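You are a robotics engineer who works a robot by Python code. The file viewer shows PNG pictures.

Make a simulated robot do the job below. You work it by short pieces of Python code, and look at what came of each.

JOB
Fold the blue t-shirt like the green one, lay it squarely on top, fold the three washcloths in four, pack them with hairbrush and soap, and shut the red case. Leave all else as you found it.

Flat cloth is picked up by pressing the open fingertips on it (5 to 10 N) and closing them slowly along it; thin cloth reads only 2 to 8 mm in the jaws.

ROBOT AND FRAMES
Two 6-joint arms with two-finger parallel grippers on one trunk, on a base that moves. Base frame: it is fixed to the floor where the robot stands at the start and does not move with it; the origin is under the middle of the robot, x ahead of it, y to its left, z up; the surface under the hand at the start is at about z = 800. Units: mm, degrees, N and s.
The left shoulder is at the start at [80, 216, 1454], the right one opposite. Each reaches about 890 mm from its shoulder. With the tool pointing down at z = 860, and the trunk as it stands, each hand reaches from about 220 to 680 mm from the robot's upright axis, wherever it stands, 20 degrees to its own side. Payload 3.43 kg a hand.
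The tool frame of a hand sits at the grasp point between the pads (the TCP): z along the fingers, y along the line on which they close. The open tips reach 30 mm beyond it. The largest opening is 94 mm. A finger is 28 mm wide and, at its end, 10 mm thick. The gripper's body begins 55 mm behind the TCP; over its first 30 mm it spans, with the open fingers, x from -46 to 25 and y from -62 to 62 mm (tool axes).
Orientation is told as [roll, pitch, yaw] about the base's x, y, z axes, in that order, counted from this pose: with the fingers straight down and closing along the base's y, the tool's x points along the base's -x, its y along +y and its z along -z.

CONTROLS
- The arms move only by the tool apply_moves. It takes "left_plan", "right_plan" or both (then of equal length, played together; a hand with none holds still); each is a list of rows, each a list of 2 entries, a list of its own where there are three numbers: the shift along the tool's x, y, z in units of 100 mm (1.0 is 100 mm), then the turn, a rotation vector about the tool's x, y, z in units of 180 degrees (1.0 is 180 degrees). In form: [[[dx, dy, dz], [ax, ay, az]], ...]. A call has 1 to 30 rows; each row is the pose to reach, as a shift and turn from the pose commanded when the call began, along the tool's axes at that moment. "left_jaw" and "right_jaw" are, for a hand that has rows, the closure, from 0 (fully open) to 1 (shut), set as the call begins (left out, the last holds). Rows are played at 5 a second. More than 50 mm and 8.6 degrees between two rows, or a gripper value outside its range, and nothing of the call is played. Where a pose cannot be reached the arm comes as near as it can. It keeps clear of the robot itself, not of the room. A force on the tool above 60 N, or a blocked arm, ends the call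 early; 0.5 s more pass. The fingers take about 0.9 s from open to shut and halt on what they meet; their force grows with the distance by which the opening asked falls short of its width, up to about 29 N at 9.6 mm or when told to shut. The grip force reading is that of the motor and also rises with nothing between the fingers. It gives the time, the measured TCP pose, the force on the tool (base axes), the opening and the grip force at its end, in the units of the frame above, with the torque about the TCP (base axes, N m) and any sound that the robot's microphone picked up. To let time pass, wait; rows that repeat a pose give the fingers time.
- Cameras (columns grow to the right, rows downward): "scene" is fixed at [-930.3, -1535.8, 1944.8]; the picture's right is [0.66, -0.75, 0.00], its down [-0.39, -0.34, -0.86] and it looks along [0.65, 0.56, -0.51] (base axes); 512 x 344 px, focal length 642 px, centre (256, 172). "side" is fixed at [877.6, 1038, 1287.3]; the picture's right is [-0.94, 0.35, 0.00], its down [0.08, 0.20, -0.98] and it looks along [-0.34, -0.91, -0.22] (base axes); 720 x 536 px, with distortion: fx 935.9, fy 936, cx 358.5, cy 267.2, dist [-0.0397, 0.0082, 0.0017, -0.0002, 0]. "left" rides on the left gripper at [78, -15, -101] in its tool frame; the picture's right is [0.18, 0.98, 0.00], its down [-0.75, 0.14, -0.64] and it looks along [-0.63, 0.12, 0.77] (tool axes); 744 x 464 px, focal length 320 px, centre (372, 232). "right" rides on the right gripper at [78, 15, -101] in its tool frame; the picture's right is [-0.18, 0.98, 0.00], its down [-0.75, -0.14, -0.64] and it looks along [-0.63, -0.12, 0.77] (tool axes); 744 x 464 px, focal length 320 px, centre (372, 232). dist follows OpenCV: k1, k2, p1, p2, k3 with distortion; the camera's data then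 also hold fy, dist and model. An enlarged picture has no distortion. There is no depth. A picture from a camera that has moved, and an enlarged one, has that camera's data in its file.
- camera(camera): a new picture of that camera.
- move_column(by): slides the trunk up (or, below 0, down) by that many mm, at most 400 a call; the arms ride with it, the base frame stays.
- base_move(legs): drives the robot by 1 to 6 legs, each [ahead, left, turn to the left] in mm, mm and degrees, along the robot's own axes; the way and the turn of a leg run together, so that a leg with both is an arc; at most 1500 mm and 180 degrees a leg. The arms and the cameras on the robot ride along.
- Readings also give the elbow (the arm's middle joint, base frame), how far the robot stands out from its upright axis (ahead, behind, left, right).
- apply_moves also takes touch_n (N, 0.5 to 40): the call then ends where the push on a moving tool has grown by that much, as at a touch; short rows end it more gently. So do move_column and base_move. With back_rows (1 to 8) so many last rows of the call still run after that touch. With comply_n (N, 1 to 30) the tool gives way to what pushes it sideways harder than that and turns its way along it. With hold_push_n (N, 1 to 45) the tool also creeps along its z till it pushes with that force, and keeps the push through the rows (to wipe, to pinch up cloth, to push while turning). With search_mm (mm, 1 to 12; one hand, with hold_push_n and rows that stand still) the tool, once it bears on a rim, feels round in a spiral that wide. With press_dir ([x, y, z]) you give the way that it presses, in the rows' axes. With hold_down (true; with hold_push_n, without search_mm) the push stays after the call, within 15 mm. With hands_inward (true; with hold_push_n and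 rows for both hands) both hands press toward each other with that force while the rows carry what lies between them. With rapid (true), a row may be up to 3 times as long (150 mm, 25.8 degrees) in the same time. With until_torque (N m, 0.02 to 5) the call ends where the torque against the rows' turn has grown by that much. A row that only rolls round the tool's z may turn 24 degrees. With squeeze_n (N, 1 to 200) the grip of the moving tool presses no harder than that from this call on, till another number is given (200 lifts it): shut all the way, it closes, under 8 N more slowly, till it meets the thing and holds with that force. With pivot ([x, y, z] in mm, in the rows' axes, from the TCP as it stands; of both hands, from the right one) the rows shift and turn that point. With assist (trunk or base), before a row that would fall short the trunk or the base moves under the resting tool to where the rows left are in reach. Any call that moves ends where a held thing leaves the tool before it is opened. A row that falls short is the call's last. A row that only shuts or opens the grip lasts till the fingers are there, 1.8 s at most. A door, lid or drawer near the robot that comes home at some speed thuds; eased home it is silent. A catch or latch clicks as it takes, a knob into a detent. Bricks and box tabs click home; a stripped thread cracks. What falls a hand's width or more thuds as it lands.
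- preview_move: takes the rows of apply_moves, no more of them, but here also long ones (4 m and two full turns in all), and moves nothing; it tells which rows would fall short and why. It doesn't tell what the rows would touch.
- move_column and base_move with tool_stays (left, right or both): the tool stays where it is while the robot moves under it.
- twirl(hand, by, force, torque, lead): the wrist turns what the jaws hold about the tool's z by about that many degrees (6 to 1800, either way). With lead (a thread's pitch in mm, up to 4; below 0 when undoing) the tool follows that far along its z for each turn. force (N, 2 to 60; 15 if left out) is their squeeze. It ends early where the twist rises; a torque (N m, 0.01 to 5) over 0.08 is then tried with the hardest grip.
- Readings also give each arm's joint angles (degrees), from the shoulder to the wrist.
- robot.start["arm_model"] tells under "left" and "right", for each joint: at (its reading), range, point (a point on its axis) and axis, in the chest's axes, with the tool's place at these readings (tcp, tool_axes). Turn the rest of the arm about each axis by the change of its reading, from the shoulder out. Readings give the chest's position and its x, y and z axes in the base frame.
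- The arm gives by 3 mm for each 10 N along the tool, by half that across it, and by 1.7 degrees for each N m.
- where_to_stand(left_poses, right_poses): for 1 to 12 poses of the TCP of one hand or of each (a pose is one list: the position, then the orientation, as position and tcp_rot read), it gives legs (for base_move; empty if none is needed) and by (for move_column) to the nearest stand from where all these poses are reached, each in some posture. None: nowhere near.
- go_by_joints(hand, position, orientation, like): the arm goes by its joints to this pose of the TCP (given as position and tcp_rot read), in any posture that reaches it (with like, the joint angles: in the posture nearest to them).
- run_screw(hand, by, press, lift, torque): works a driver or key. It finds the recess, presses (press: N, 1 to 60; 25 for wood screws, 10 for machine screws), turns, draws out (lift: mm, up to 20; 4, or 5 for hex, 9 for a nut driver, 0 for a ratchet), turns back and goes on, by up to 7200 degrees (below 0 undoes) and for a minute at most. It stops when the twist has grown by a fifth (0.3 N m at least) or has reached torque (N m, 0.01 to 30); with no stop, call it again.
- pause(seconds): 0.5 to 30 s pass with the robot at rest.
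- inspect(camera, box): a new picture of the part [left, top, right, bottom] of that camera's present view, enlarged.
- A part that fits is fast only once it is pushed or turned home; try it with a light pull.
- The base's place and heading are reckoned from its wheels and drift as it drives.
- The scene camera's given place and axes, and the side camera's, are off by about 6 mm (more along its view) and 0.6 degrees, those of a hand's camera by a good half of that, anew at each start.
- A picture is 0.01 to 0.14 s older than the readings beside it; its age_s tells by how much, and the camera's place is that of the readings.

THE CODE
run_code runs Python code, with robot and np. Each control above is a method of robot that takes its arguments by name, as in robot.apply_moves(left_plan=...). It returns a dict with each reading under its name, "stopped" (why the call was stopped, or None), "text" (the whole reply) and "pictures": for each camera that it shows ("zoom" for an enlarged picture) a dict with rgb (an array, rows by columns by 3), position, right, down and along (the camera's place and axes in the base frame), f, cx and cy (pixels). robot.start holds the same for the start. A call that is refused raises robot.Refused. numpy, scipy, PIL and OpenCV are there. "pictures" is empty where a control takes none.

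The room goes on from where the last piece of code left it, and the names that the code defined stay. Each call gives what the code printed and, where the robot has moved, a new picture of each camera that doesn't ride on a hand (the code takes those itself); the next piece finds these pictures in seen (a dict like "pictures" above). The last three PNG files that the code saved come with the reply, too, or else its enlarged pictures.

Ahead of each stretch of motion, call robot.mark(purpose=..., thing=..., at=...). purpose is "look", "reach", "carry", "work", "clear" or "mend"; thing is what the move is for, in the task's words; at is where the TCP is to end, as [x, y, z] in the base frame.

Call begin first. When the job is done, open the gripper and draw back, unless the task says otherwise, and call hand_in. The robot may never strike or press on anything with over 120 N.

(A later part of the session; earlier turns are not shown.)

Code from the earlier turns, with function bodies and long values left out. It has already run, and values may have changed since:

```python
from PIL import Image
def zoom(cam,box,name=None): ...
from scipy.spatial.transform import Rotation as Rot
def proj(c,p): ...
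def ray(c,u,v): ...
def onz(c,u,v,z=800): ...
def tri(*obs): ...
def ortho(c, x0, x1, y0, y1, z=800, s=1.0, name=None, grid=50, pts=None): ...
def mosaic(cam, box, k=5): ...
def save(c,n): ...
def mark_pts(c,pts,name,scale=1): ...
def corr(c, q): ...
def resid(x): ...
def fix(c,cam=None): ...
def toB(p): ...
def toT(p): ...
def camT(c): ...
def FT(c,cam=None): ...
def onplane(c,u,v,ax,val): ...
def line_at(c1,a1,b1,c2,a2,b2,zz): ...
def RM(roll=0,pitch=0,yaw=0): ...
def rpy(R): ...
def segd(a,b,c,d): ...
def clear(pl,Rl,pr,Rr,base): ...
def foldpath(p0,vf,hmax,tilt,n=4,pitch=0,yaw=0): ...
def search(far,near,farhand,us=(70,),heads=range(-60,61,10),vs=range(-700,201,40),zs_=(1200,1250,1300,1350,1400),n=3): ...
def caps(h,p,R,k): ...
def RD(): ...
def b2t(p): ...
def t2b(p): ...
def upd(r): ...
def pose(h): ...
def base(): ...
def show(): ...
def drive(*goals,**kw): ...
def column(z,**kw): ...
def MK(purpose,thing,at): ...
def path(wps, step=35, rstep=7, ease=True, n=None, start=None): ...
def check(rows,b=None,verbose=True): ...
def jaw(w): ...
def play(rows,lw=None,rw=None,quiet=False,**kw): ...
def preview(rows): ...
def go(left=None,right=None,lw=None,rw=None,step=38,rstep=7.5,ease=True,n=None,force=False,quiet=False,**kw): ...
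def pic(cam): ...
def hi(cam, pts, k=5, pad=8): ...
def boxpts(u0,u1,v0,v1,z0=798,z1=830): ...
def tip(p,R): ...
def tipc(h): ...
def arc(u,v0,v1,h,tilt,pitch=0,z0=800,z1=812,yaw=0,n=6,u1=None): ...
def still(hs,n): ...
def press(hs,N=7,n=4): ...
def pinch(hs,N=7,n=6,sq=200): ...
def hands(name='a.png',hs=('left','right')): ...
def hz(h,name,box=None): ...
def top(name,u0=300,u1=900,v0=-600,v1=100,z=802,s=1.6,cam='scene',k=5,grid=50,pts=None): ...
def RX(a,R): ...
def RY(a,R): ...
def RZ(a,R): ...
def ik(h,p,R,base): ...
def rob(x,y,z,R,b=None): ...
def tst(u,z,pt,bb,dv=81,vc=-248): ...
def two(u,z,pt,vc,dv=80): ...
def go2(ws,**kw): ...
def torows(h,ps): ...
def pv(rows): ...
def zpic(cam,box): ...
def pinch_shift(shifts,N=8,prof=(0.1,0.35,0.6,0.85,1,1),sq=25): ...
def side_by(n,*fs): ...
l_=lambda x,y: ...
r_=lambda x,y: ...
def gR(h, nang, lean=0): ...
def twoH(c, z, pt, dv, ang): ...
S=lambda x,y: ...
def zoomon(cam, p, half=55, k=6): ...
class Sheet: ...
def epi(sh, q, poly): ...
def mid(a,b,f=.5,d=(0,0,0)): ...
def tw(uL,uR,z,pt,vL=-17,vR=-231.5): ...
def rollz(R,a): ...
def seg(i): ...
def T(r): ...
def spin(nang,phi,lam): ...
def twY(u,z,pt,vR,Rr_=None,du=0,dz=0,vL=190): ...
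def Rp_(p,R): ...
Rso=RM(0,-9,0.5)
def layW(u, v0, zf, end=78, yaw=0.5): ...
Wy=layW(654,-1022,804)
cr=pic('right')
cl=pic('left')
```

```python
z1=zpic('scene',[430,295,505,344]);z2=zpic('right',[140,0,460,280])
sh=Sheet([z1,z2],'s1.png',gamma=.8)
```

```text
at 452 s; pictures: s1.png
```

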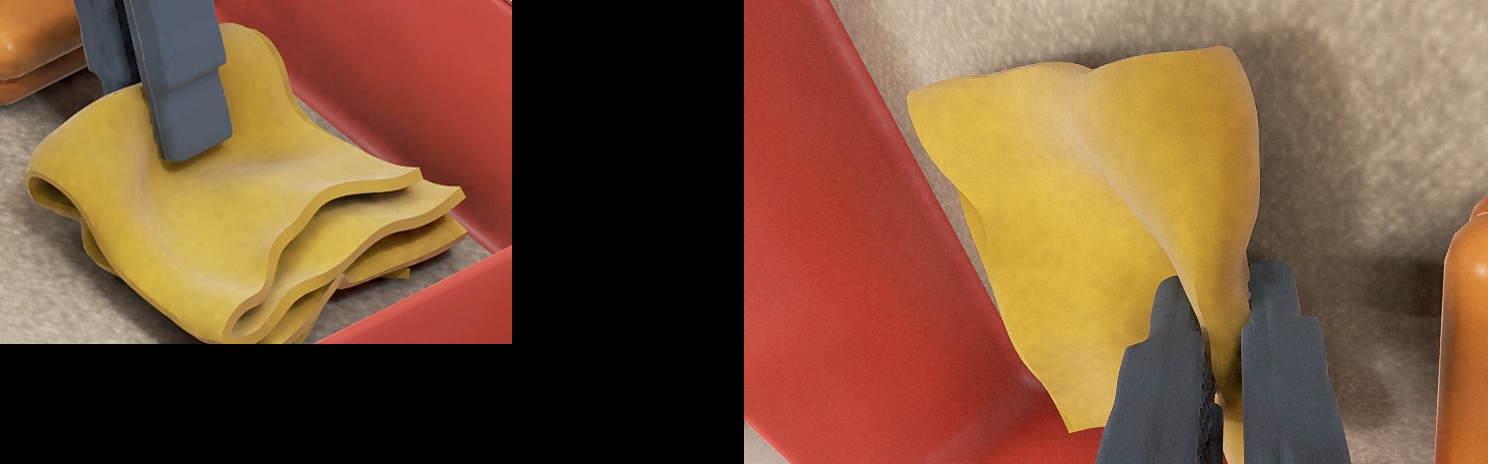

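```python
def relW(u,v,zf,yaw=0.5,up=950,vu=None):
    return [tip([u,v+1,zf+19],RZ(yaw,RM(-20,0,0))),tip([u,v+10,zf+24],RZ(yaw,RM(-13,0,0))),tip([u,v+14,zf+46],RZ(yaw,RM(-8,-2,0))),tip([u-12,v-5 if vu is None else vu,up],RZ(yaw,RM(-4,-12,0)))]
w=relW(654,-944,804,up=925,vu=-965)
MK('clear','yellow washcloth',w[-1][0])
rows=path({'right':w[:3]},11,6,ease=False);rows['right']+=path({'right':w[3:]},30,6,ease=False,start={'right':w[2]})['right'];check(rows);play(rows,rw=42)
cr=pic('right');cl=pic('left')
ortho(cr,560,750,-1100,-860,822,3,'o2.png',25);ortho(cl,380,640,-580,-400,815,3,'o1.png',25,pts=tipc('left'))
sh=Sheet([zpic('scene',[430,295,505,344]),cr],'s1.png',gamma=.8)
```

```text
rows 8 clear 282 reach 625 elbow z 1044 bad [] 
t 454.4 stopped None base [  80.3 -713.5   -8.5 1368.4]
  left [ 478.8 -493.1  908.9] [  0.2 -11.4   0.3] F [ 1.3  0.  -2.2] w 51.9 g 0.0
  right [ 635.1 -961.6  954.5] [ -4.5 -12.1   0.7] F [ 0.2 -0.2 -1.9] w 42.0 g 0.1
at 454 s; pictures: scene, side, o2.png, o1.png, s1.png
```

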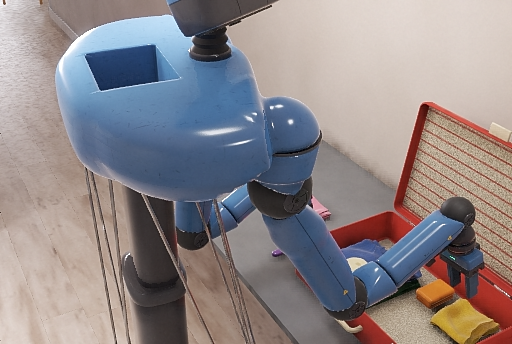

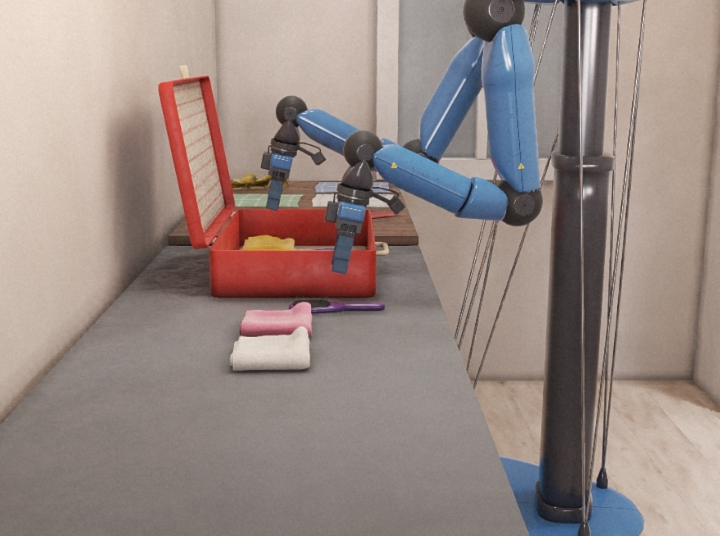

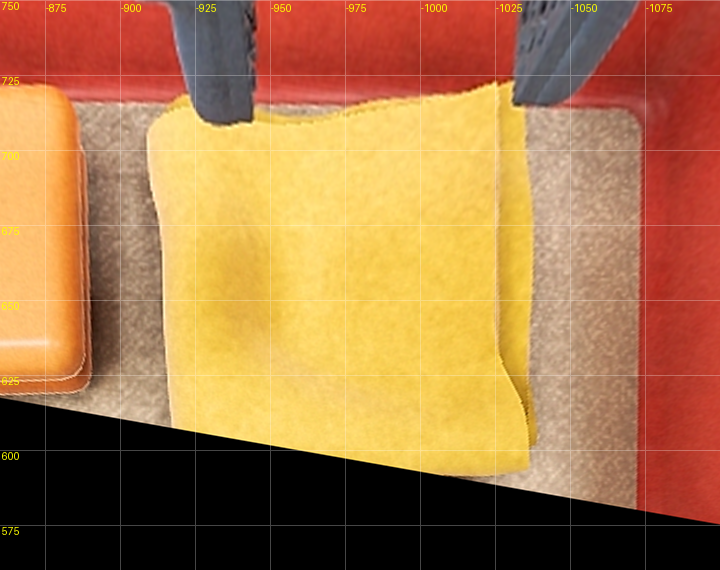

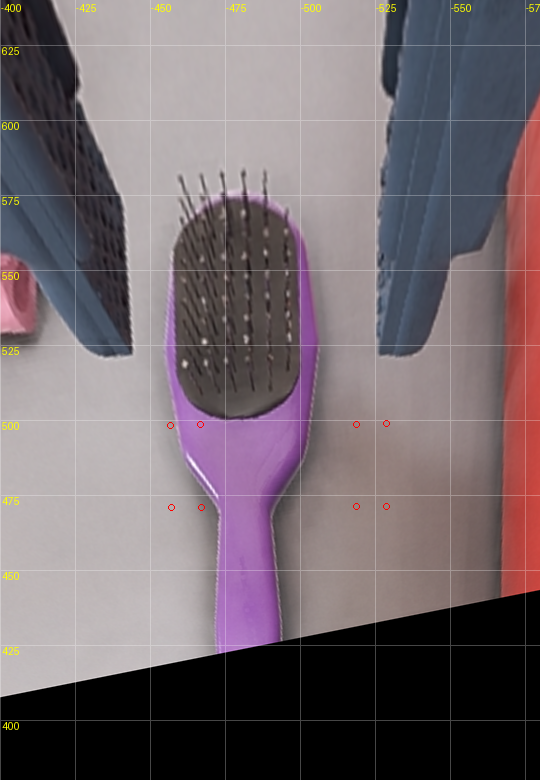

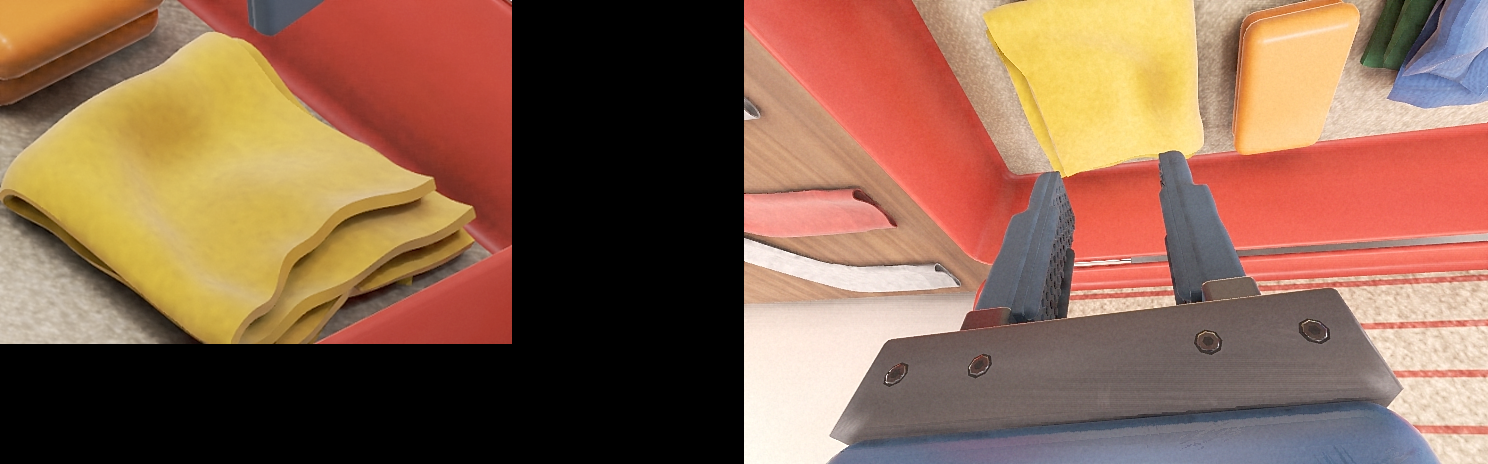

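```python
Rb_=RM(0,-5,2)
MK('reach','hairbrush',tip([455,-482.5,803],Rb_)[0])
go(left=[tip([460,-483,835],RM(0,-7,2)),tip([455,-482.5,804],Rb_)],step=24,lw=46)
play(still(['left'],5),lw=0,squeeze_n=20)
cl=pic('left');Sheet([cl,zoomon('side',[480,-482,820],90)],'s1.png')
```

```text
rows 5 clear 317 reach 411 elbow z 1009 bad [] 
t 455.8 stopped None base [  80.3 -713.5   -8.5 1368.4]
  left [ 452.1 -482.9  833.7] [ 0.2 -4.8  1.6] F [ 0.9  1.6 -2. ] w 45.9 g 0.0
  right [ 635.7 -961.6  954.6] [ -4.5 -12.    0.7] F [-0.1 -0.6 -1.7] w 42.0 g 0.1
t 458.2 stopped None base [  80.3 -713.5   -8.5 1368.4]
  left [ 452.3 -482.5  833.7] [-0.3 -4.9  1.6] F [ 1.2  1.1 -1.6] w 20.8 g 19.0
  right [ 635.6 -961.7  954.6] [ -4.5 -12.    0.7] F [-0.1 -0.5 -1.8] w 42.0 g 0.1
at 458 s; pictures: scene, side, s1.png
```

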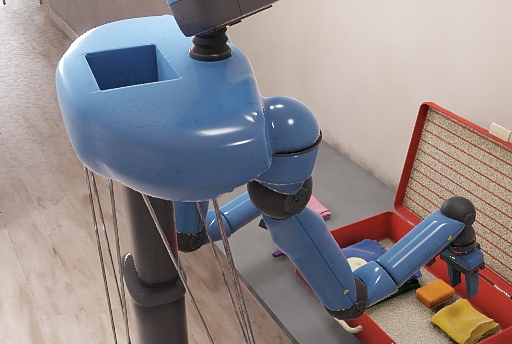

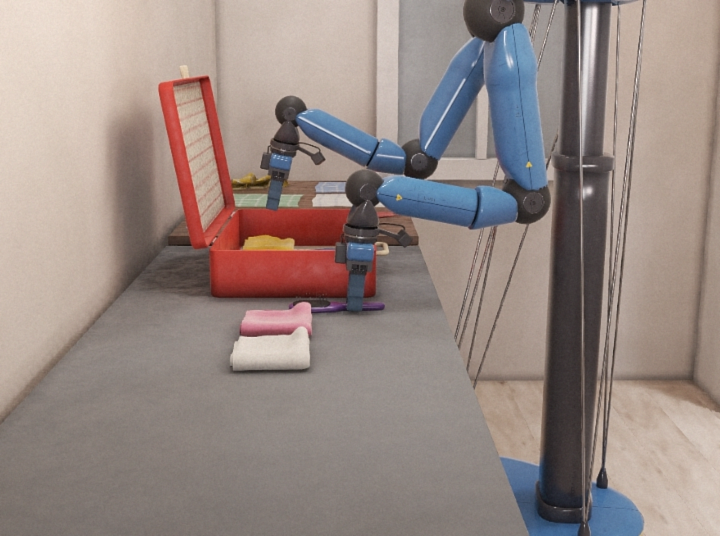

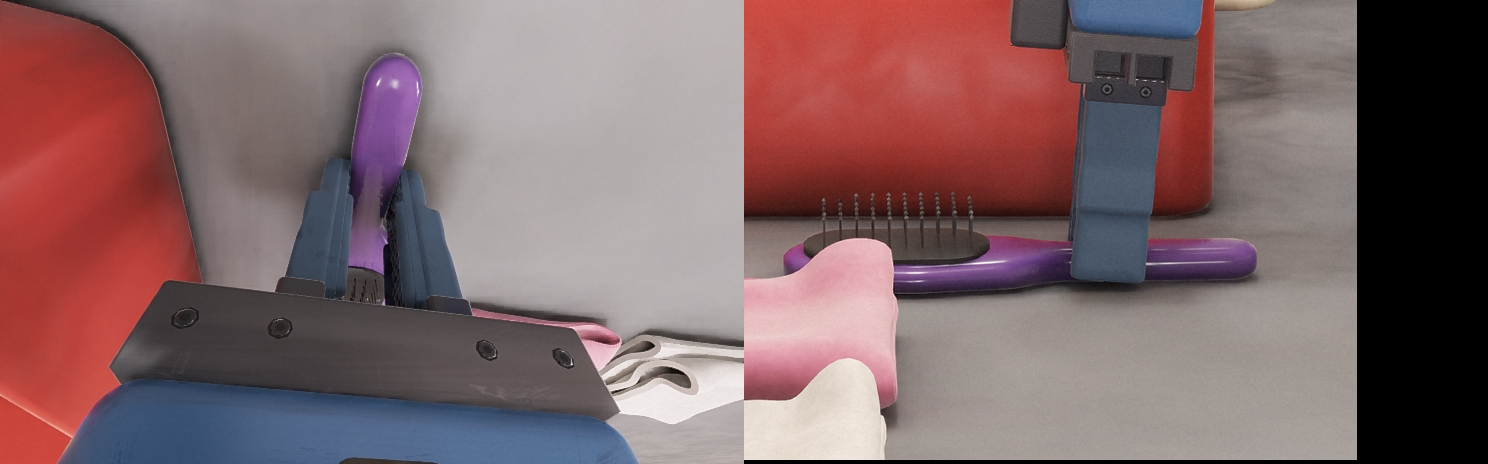

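```python
print('handle end',onz(cl,393,53,807).round())
Rb2=RM(0,-5,0.5)
MK('carry','hairbrush',tip([487,-860,809],Rb2)[0])
Lw=[tip([470,-490,885],RM(0,-12,2)),tip([510,-580,945],RM(0,-17,1)),tip([515,-770,935],RM(0,-14,1)),tip([492,-856,880],RM(0,-7,.5)),tip([487,-860,822],Rb2)]
pr,Rr0=pose('right');E_=tip([620,-1090,950],RM(0,-16,-4))
go(left=Lw,right=[mid((pr,Rr0),E_,f) for f in(.15,.45,.85,1,1)],step=38)
cl=pic('left');Sheet([cl,zoomon('scene',[520,-860,830],120)],'s1.png')
```

```text
handle end [ 395. -487.  807.]
rows 16 clear 86 reach 543 elbow z 1004 bad [(7, 'left', ['q6'], array([ -21.,   -2.,  130.,    9., -114.,   26.])), (8, 'left', ['q6'], array([ -27.,    1.,  126.,   10., -114.,   31.]))] [(11, 'left', ['q6'], array([ -39.,   12.,  110.,    9., -113.,   44.]))]
Traceback (most recent call last):
  File "code208", line 6, in <module>
    go(left=Lw,right=[mid((pr,Rr0),E_,f) for f in(.15,.45,.85,1,1)],step=38)
    ~~^^^^^^^^^^^^^^^^^^^^^^^^^^^^^^^^^^^^^^^^^^^^^^^^^^^^^^^^^^^^^^^^^^^^^^
  File "code15", line 84, in go
    if (bad or mc<0) and not force: raise RuntimeError('path not ok %s %s'%(mc,bad[:3]))
                                    ^^^^^^^^^^^^^^^^^^^^^^^^^^^^^^^^^^^^^^^^^^^^^^^^^^^^
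RuntimeError: path not ok 85.62406524425737 [(7, 'left', ['q6'], array([ -21.,   -2.,  130.,    9., -114.,   26.])), (8, 'left', ['q6'], array([ -27.,    1.,  126.,   10., -114.,   31.])), (9, 'left', ['q6'], array([ -31.,    5.,  121.,   10., -114.,   36.]))]
at 458 s; pictures: none, as the robot has not moved
```

```python
Lw=[tip([472,-490,885],RM(0,-13,2)),tip([525,-580,942],RM(0,-20,1)),tip([528,-770,930],RM(0,-18,1)),tip([494,-856,875],RM(0,-9,.5)),tip([487,-860,822],Rb2)]
go(left=Lw,right=[mid((pr,Rr0),E_,f) for f in(.15,.45,.85,1,1)],step=38)
cl=pic('left');Sheet([cl,zoomon('scene',[520,-860,830],120)],'s1.png')
```

```text
rows 16 clear 86 reach 543 elbow z 1004 bad [] 
t 462.0 stopped None base [  80.3 -713.5   -8.5 1368.4]
  left [ 485.4 -860.   850.3] [ 0.3 -4.9  0.8] F [ 0.2  0.7 -0.9] w 20.8 g 19.2
  right [  612.1 -1090.    978.2] [  0.4 -15.9  -4.3] F [ 1.6  1.3 -0.4] w 42.0 g 0.1
at 462 s; pictures: scene, side, s1.png
```

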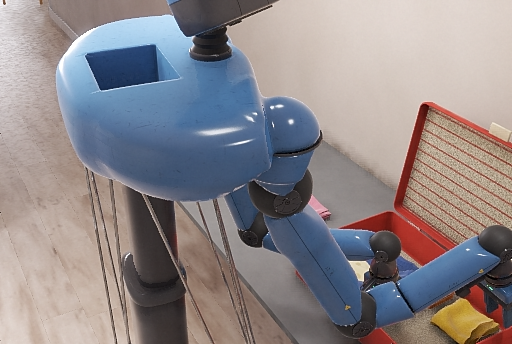

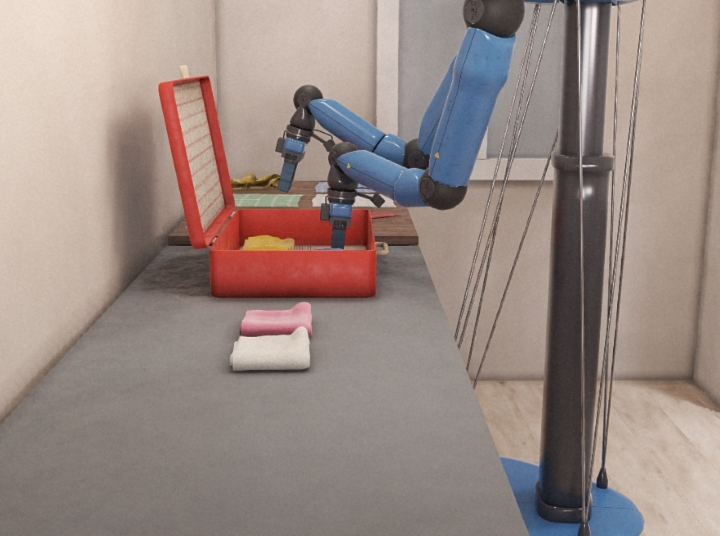

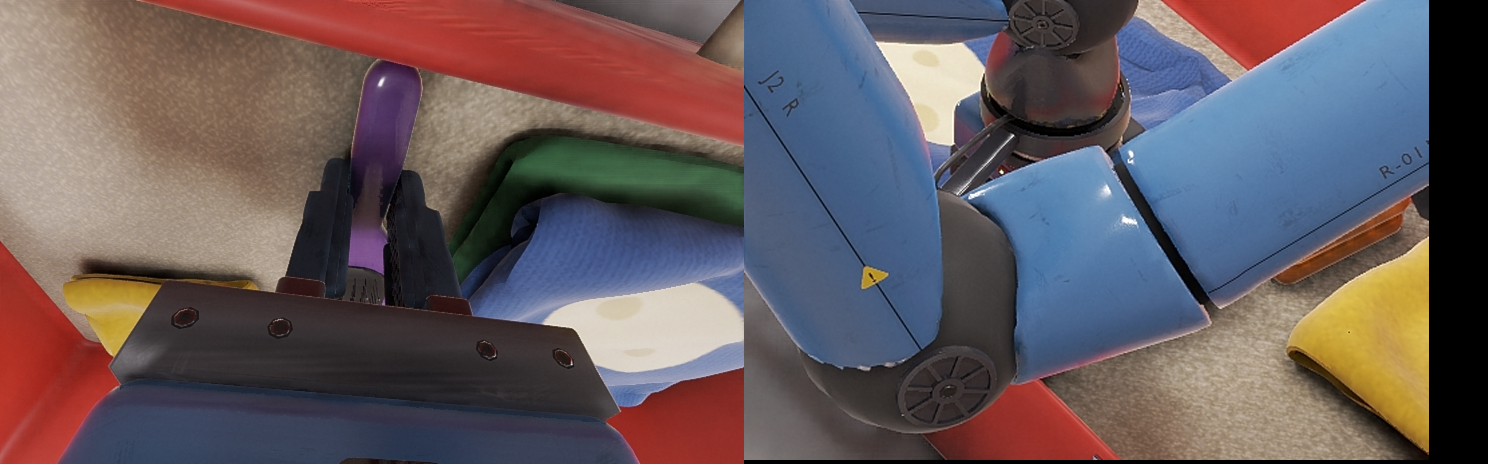

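```python
play({'left':[tip([487,-860,z],Rb2) for z in(816,812,809,806)]},touch_n=5)
MK('clear','hairbrush',[575,-730,965])
play(still(['left'],2),lw=42,squeeze_n=200,quiet=True)
# poses for the next stand (92,-200,0), carried into the present base frame
def relpose(pose_,bnew,bold=None):
    bold=bold or base();a=bold[2]-bnew[2];p,R=pose_
    q=Rot.from_euler('z',a,degrees=True).apply(np.array([p[0]-bnew[0],p[1]-bnew[1],p[2]]));return q+[bold[0],bold[1],0],RZ(a,R)
BN=(92,-190,0)
Ln=relpose(tip([590,-135,935],RM(-6,-15,0)),BN);Rn=relpose(tip([597,-305,935],RM(-6,-15,0)),BN)
pr,Rr0=pose('right')
go(left=[tip([490,-858,865],RM(0,-8,0)),tip([535,-800,925],RM(-2,-16,-3)),Ln],right=[mid((pr,Rr0),Rn,.1),mid((pr,Rr0),Rn,.5),Rn],step=36,lw=56,rw=56)
cl=pic('left');cr=pic('right');Sheet([cl,cr,zoomon('scene',[560,-900,830],170)],'s1.png')
```

```text
t 463.6 stopped stopped in row 4 (left hand): the force on the tool changed by as much as was asked; the commanded pose now lies on the row's line, as far along as the tool got base [  80.3 -713.5   -8.5 1368.4]
  left [ 484.7 -860.7  838.8] [-0.  -5.3  0.3] F [1.6 0.9 1. ] w 20.8 g 19.2
  right [  612.1 -1089.9   978.1] [  0.4 -15.9  -4.3] F [ 1.3  1.2 -0.4] w 42.0 g 0.1
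  ! stopped in row 4 (left hand): the force on the tool changed by as much as was asked; the commanded pose now lies on the row's line, as far along as the tool got
rows 8 clear 41 reach 537 elbow z 1017 bad [] 
t 466.6 stopped None base [  80.3 -713.5   -8.5 1368.4]
  left [ 574.9 -728.3  963.2] [ -6.1 -14.7  -8.5] F [ 0.3  0.  -1.2] w 55.8 g 0.1
  right [ 555.3 -897.3  963.4] [ -6.1 -15.   -8.4] F [ 0.7 -1.   0.3] w 55.9 g 0.0
at 467 s; pictures: scene, side, s1.png
```

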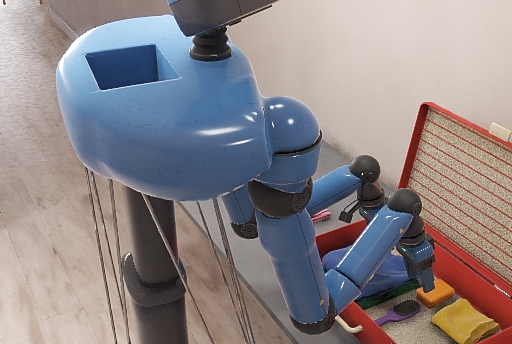

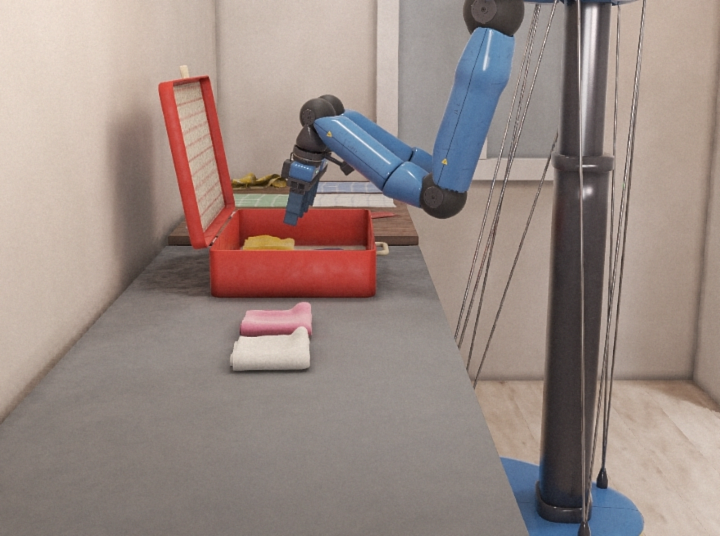

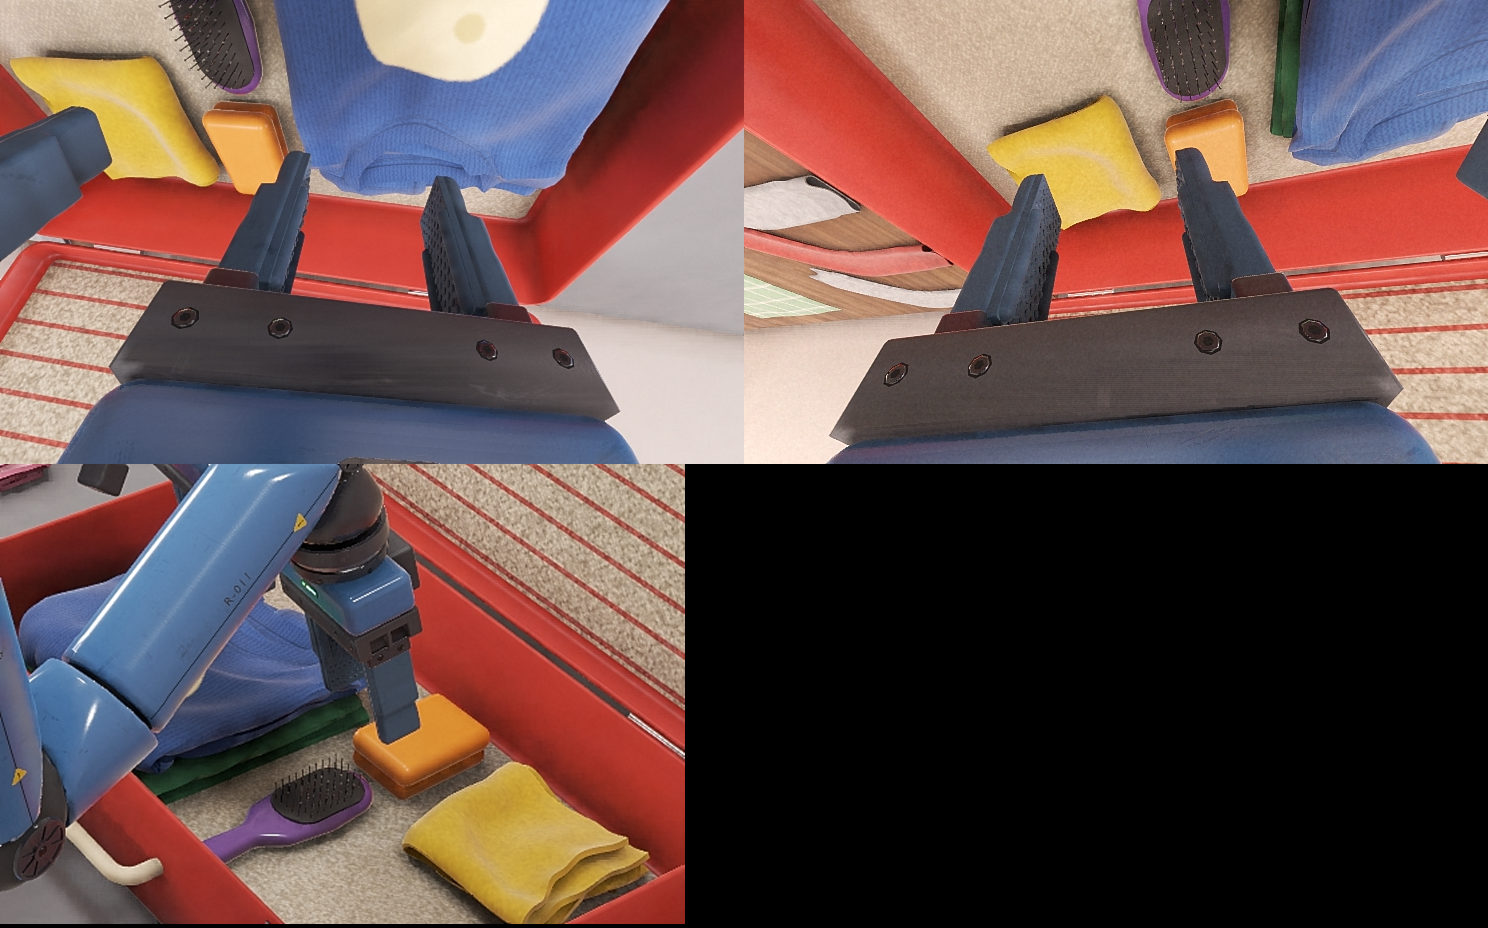

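```python
sh=Sheet([zpic('left',[0,40,240,190]),zpic('right',[230,80,440,235]),zpic('scene',[425,295,505,344]),zoomon('side',[650,-960,840],70)],'s1.png',gamma=.8)
```

```text
at 467 s; pictures: s1.png
```

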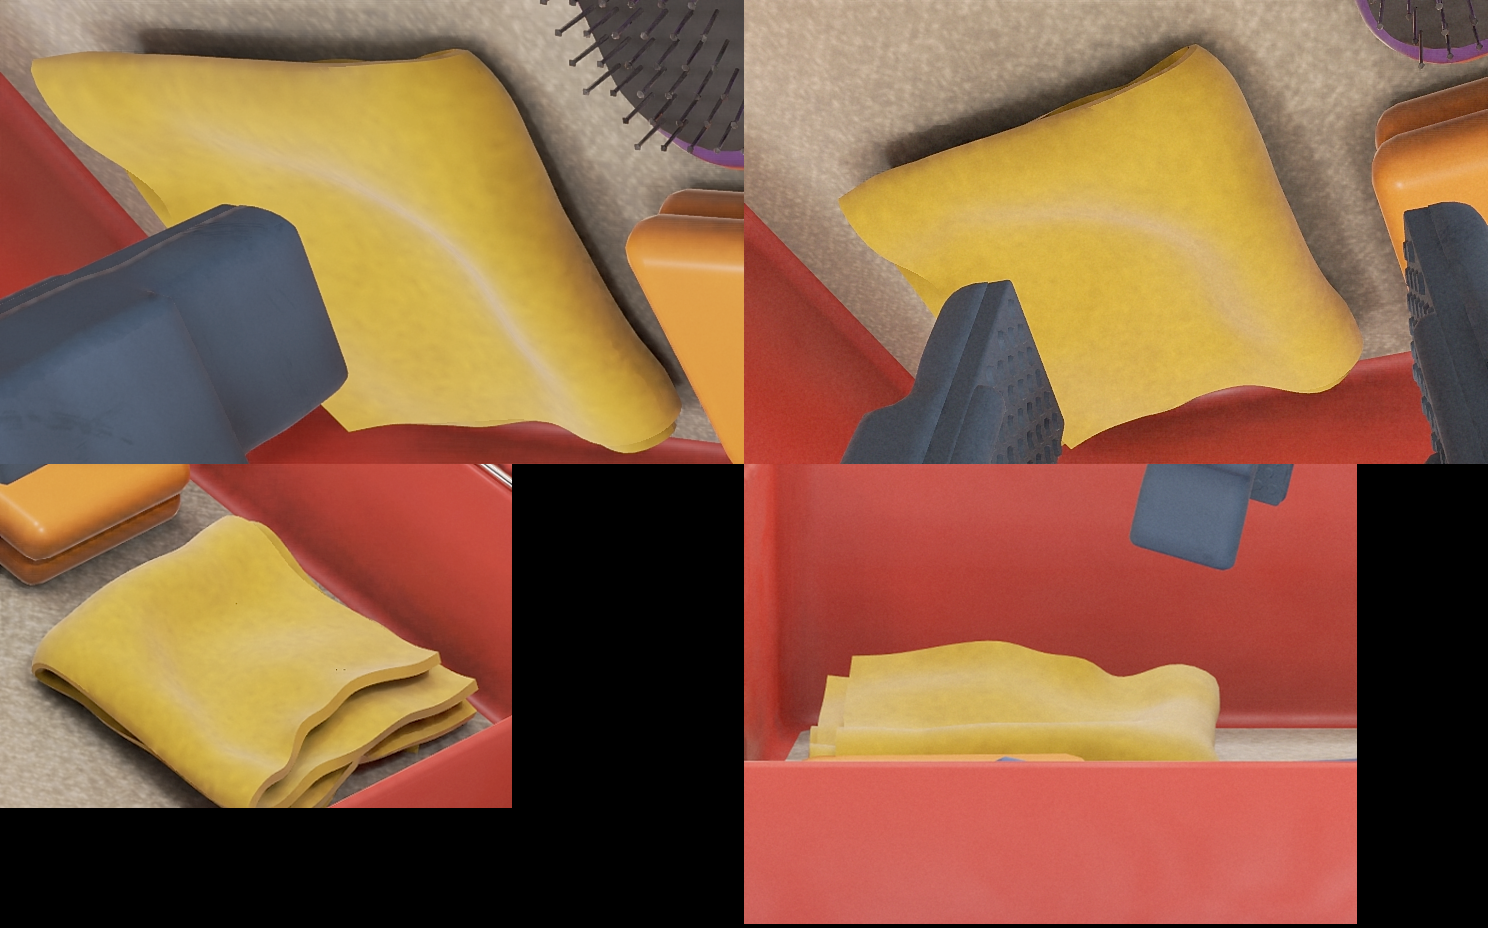

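```python
print('top far corner',sh.tri((438,652),(852,657)),sh.tri((438,652),(1072,448)))
print('2nd',sh.tri((474,680),(828,677)))
print('3rd',sh.tri((474,707),(812,727)))
for q in [(990,642),(1120,677),(1185,665)]: print(q,onplane(sh.cs[3],q[0]-744,q[1]-464,1,-1020))
print('fold top',onplane(sh.cs[3],1000-744,727-464,1,-925))
cS=sh.cs[2]
for q in [(416,750),(355,765),(320,805),(385,757)]: print(q,onz(cS,q[0],q[1]-464,808).round())
```

```text
top far corner (array([  715.2, -1014.1,   840. ]), [1.4, 1.4]) (array([  707.1, -1018.1,   843. ]), [2.3, 2.3])
2nd (array([  724. , -1025.8,   831.2]), [1.5, 1.5])
3rd (array([  729. , -1025.4,   815. ]), [2.0, 2.0])
(990, 642) [  673.6 -1020.    844.7]
(1120, 677) [  633.  -1020.    833.5]
(1185, 665) [  612.6 -1020.    837.4]
fold top [ 662.8 -925.   836.9]
(416, 750) [  696. -1027.   808.]
(355, 765) [  670. -1021.   808.]
(320, 805) [  643. -1030.   808.]
(385, 757) [  683. -1024.   808.]
at 467 s; pictures: none, as the robot has not moved
```

```python
MK('reach','white and pink washcloths',[583,-133,963])
drive(BN)
cl=pic('left');cr=pic('right')
ortho(cl,500,700,-300,-90,813,3,'o1.png',25);ortho(cr,500,700,-440,-220,813,3,'o2.png',25)
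Image.fromarray(np.hstack([np.array(Image.open(n)) for n in('o1.png','o2.png')])).save('o.png');Sheet([cl,cr],'s1.png')
```

```text
t 470.1 stopped None base [  92.9 -195.     0.  1368.4]
  left [ 584.2 -133.8  963.6] [ -5.9 -14.7  -0. ] F [ 0.   0.8 -3.2] w 55.8 g 0.0
  right [ 590.3 -304.4  963.5] [ -5.9 -15.    0.1] F [-0.5  1.2  0.4] w 55.9 g 0.1
at 470 s; pictures: scene, side, o2.png, o.png, s1.png
```

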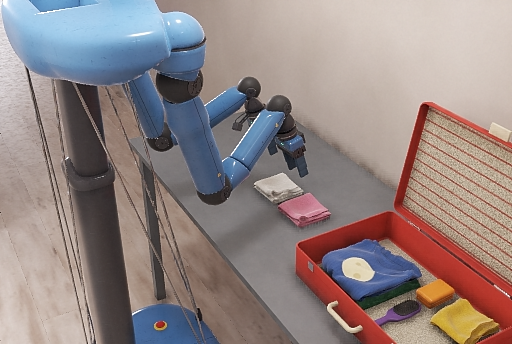

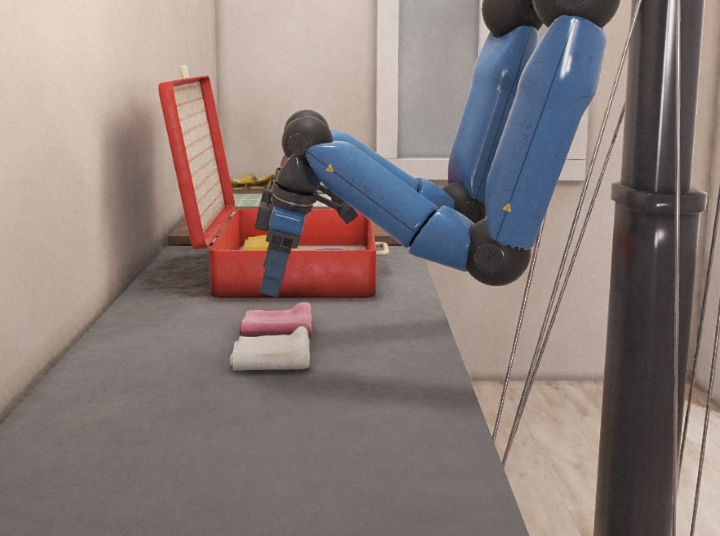

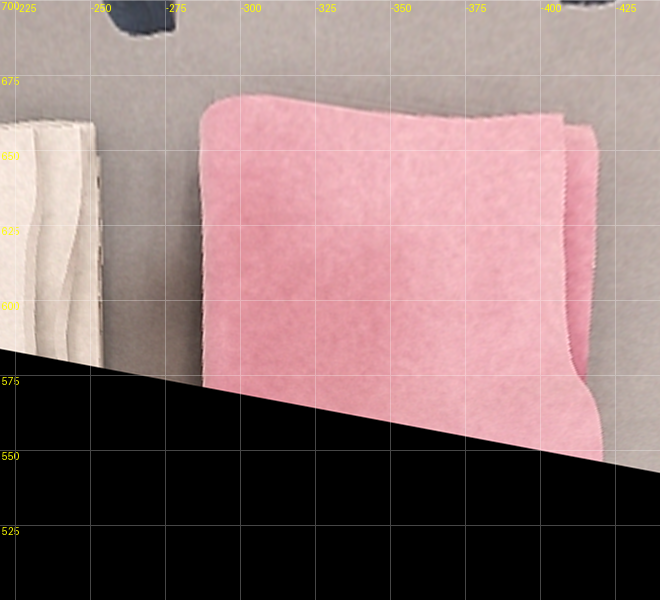

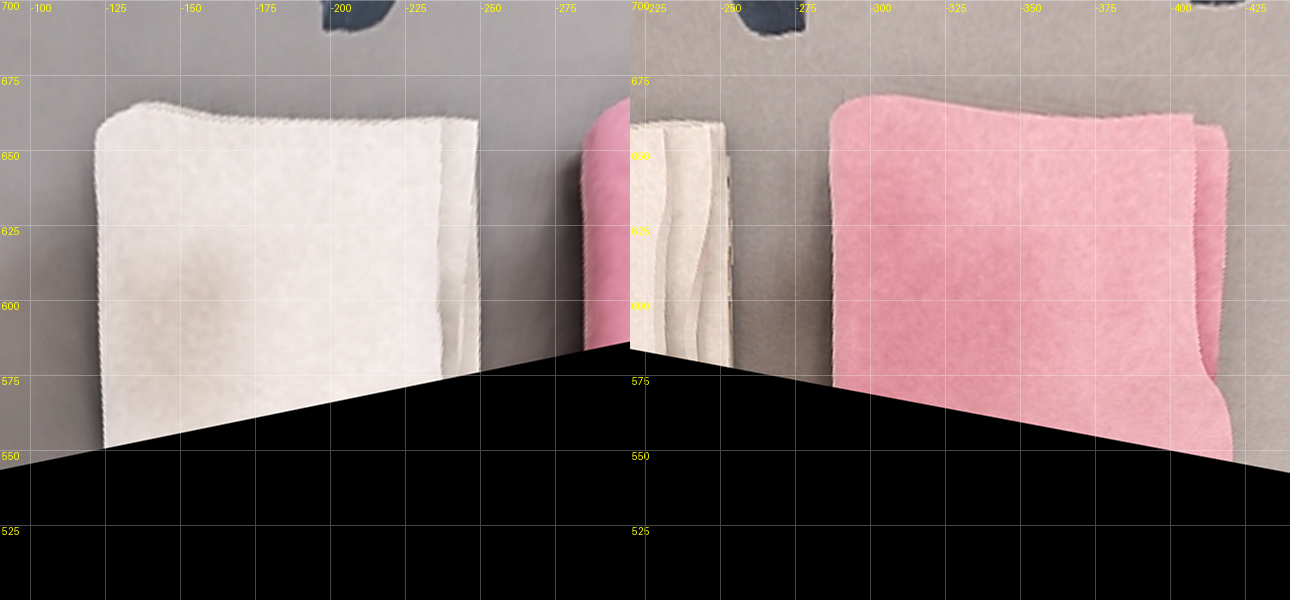

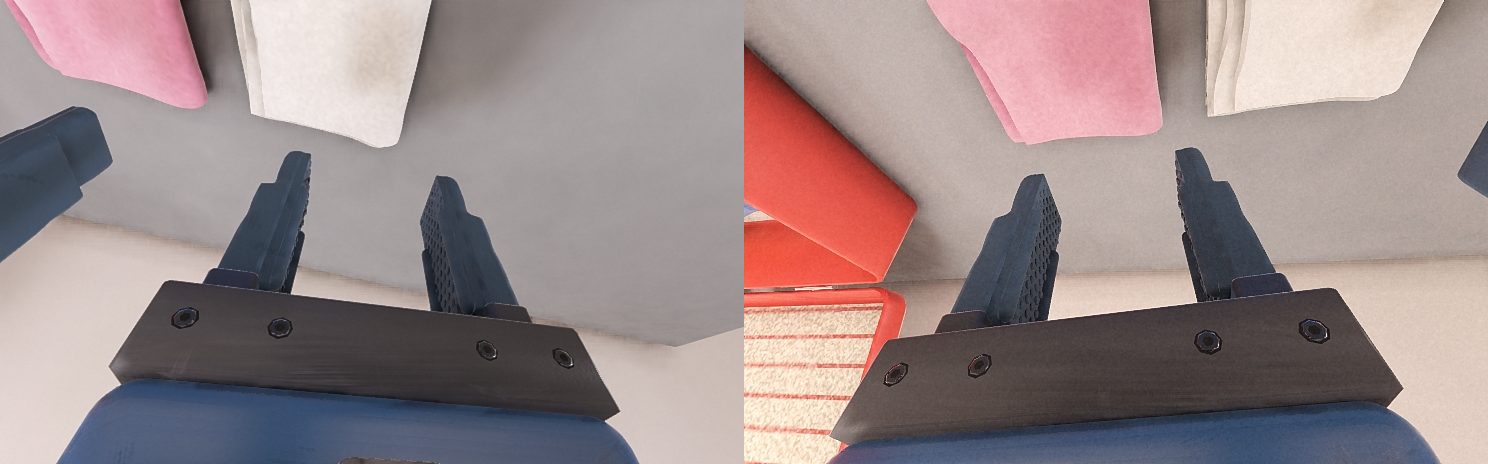

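```python
import inspect as _I
show()
```

```text
t 470.1 stopped None base [  92.9 -195.     0.  1368.4]
  left [ 584.2 -133.8  963.6] [ -5.9 -14.7  -0. ] F [ 0.   0.8 -3.2] w 55.8 g 0.0
  right [ 590.3 -304.4  963.5] [ -5.9 -15.    0.1] F [-0.5  1.2  0.4] w 55.9 g 0.1
at 470 s; pictures: none, as the robot has not moved
```

```python
cs=hands('a.png')
top('b.png',400,800,-500,-50,z=815,s=2)
Image.fromarray(pic('scene')['rgb']).resize((1024,688)).save('c.png')
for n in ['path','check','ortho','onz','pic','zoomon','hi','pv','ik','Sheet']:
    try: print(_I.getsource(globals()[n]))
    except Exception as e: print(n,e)
```

```text
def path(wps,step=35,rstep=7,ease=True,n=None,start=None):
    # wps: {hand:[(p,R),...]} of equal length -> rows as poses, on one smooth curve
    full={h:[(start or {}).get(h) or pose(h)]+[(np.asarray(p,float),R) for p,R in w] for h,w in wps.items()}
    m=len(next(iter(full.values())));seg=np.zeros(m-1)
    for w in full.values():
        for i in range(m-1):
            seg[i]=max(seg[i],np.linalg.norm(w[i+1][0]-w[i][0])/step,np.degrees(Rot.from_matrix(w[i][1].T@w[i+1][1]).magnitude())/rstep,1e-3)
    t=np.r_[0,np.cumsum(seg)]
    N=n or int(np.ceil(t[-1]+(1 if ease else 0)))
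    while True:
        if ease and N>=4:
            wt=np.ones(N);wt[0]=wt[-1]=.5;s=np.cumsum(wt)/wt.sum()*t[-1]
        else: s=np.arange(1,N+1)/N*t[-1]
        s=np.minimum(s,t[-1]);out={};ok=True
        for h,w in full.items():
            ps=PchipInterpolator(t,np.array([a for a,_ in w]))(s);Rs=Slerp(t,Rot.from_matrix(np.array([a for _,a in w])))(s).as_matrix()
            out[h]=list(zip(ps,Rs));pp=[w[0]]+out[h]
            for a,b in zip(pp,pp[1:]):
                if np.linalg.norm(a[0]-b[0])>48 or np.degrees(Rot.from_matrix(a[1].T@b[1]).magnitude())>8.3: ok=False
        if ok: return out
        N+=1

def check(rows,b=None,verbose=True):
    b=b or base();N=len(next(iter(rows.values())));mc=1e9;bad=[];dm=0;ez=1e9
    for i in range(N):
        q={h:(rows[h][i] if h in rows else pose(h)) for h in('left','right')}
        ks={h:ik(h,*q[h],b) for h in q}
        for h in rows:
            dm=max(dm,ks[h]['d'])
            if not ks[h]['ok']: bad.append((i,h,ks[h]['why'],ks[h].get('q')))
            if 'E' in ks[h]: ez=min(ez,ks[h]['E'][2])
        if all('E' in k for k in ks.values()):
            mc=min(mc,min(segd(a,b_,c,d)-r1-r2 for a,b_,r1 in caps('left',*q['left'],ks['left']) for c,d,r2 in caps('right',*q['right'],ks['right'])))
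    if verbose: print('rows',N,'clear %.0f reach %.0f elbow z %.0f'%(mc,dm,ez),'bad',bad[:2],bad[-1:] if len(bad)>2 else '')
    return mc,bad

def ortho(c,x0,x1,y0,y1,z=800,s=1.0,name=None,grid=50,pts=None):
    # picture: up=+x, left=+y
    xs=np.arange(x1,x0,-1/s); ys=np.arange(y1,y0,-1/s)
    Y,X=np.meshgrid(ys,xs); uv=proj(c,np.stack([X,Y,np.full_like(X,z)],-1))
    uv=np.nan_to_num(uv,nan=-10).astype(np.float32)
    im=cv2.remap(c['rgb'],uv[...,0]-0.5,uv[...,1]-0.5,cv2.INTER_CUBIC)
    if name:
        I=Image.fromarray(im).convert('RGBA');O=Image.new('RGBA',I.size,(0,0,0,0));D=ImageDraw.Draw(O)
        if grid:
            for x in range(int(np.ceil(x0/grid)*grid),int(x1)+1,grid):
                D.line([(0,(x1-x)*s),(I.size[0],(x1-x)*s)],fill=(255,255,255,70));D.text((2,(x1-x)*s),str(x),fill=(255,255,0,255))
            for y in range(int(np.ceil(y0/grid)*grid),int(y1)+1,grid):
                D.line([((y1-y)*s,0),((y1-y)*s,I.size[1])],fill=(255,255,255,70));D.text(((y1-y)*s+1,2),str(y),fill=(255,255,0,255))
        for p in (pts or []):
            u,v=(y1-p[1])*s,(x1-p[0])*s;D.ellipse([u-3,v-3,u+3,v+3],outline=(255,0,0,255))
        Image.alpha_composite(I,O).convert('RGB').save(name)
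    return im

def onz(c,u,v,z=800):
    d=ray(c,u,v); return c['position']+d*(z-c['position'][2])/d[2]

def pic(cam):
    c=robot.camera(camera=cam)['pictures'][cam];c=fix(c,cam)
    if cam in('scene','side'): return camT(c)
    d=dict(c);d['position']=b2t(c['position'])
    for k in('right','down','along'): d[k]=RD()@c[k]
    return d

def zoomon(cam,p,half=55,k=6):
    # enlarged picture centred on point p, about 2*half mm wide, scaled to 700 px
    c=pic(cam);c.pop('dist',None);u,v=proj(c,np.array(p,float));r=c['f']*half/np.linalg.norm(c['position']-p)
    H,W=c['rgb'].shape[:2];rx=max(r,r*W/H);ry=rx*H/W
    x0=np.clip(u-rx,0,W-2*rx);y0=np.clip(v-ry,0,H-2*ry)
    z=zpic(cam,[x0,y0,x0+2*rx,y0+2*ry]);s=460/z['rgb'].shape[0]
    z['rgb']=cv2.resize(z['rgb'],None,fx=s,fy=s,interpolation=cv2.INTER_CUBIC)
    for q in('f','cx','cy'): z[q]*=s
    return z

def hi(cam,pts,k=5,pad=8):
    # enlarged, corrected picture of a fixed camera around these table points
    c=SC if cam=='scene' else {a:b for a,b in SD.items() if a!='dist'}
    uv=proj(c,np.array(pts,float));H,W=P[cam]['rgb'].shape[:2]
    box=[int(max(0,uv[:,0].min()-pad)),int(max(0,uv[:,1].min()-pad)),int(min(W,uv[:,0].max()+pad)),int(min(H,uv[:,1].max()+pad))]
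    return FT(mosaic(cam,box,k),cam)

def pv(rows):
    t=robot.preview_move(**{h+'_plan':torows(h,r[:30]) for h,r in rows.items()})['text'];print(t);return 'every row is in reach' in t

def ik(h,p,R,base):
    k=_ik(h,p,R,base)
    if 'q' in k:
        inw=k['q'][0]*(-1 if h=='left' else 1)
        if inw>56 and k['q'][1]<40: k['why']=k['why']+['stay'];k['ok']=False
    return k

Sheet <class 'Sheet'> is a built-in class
at 470 s; pictures: a.png, b.png, c.png
```

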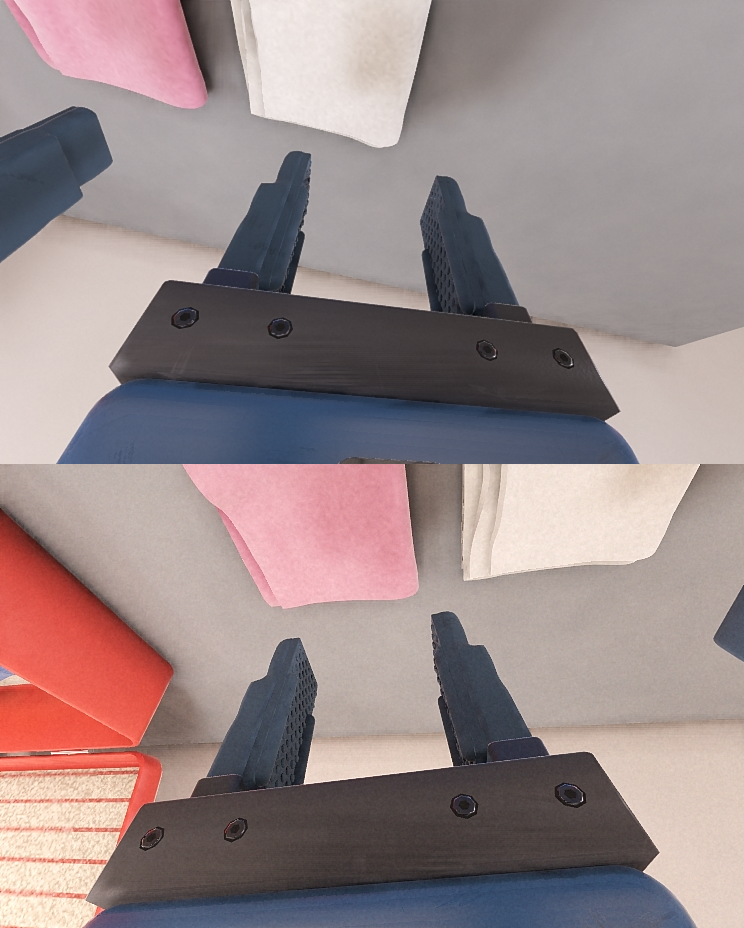

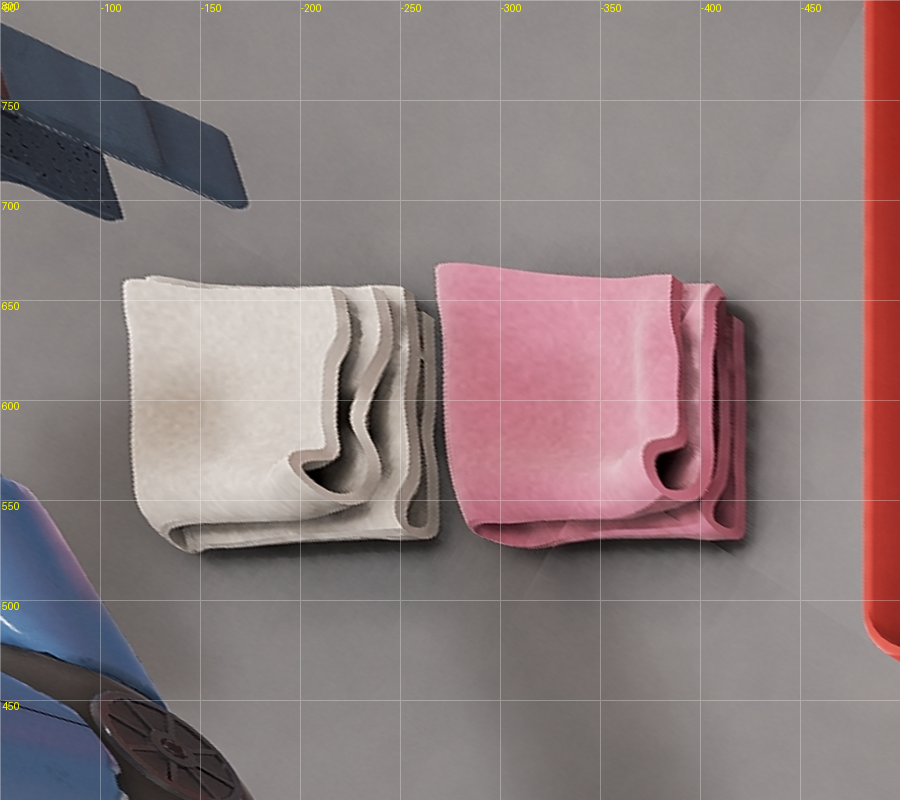

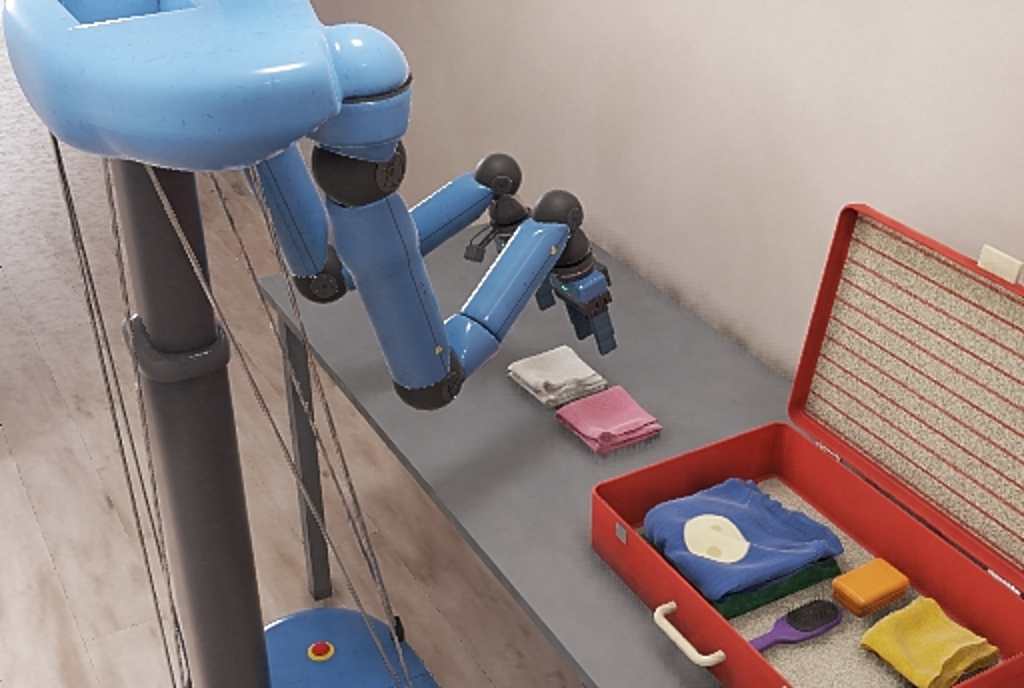

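```python
Rw=RX(-11,RM())
MK('reach','white and pink washcloths',[598,-143,838])
Rm=RM(-9,-4,0)
r=go(left=[tip([596,-139,860],Rm),tip([596,-142.5,815],Rw)],right=[tip([600,-304,860],Rm),tip([600,-306,815],Rw)],lw=56,rw=56,step=34)
cs=hands('a.png')
```

```text
rows 5 clear 35 reach 556 elbow z 1018 bad [] 
t 472.0 stopped None base [  92.8 -194.5    0.  1368.4]
  left [ 596.  -135.4  844.6] [-10.9   0.    0.2] F [ 0.3 -1.1 -1.4] w 55.8 g 0.0
  right [ 600.1 -299.3  844.6] [-11.    0.    0.2] F [1.4 0.9 1.2] w 55.9 g 0.1
at 472 s; pictures: scene, side, a.png
```

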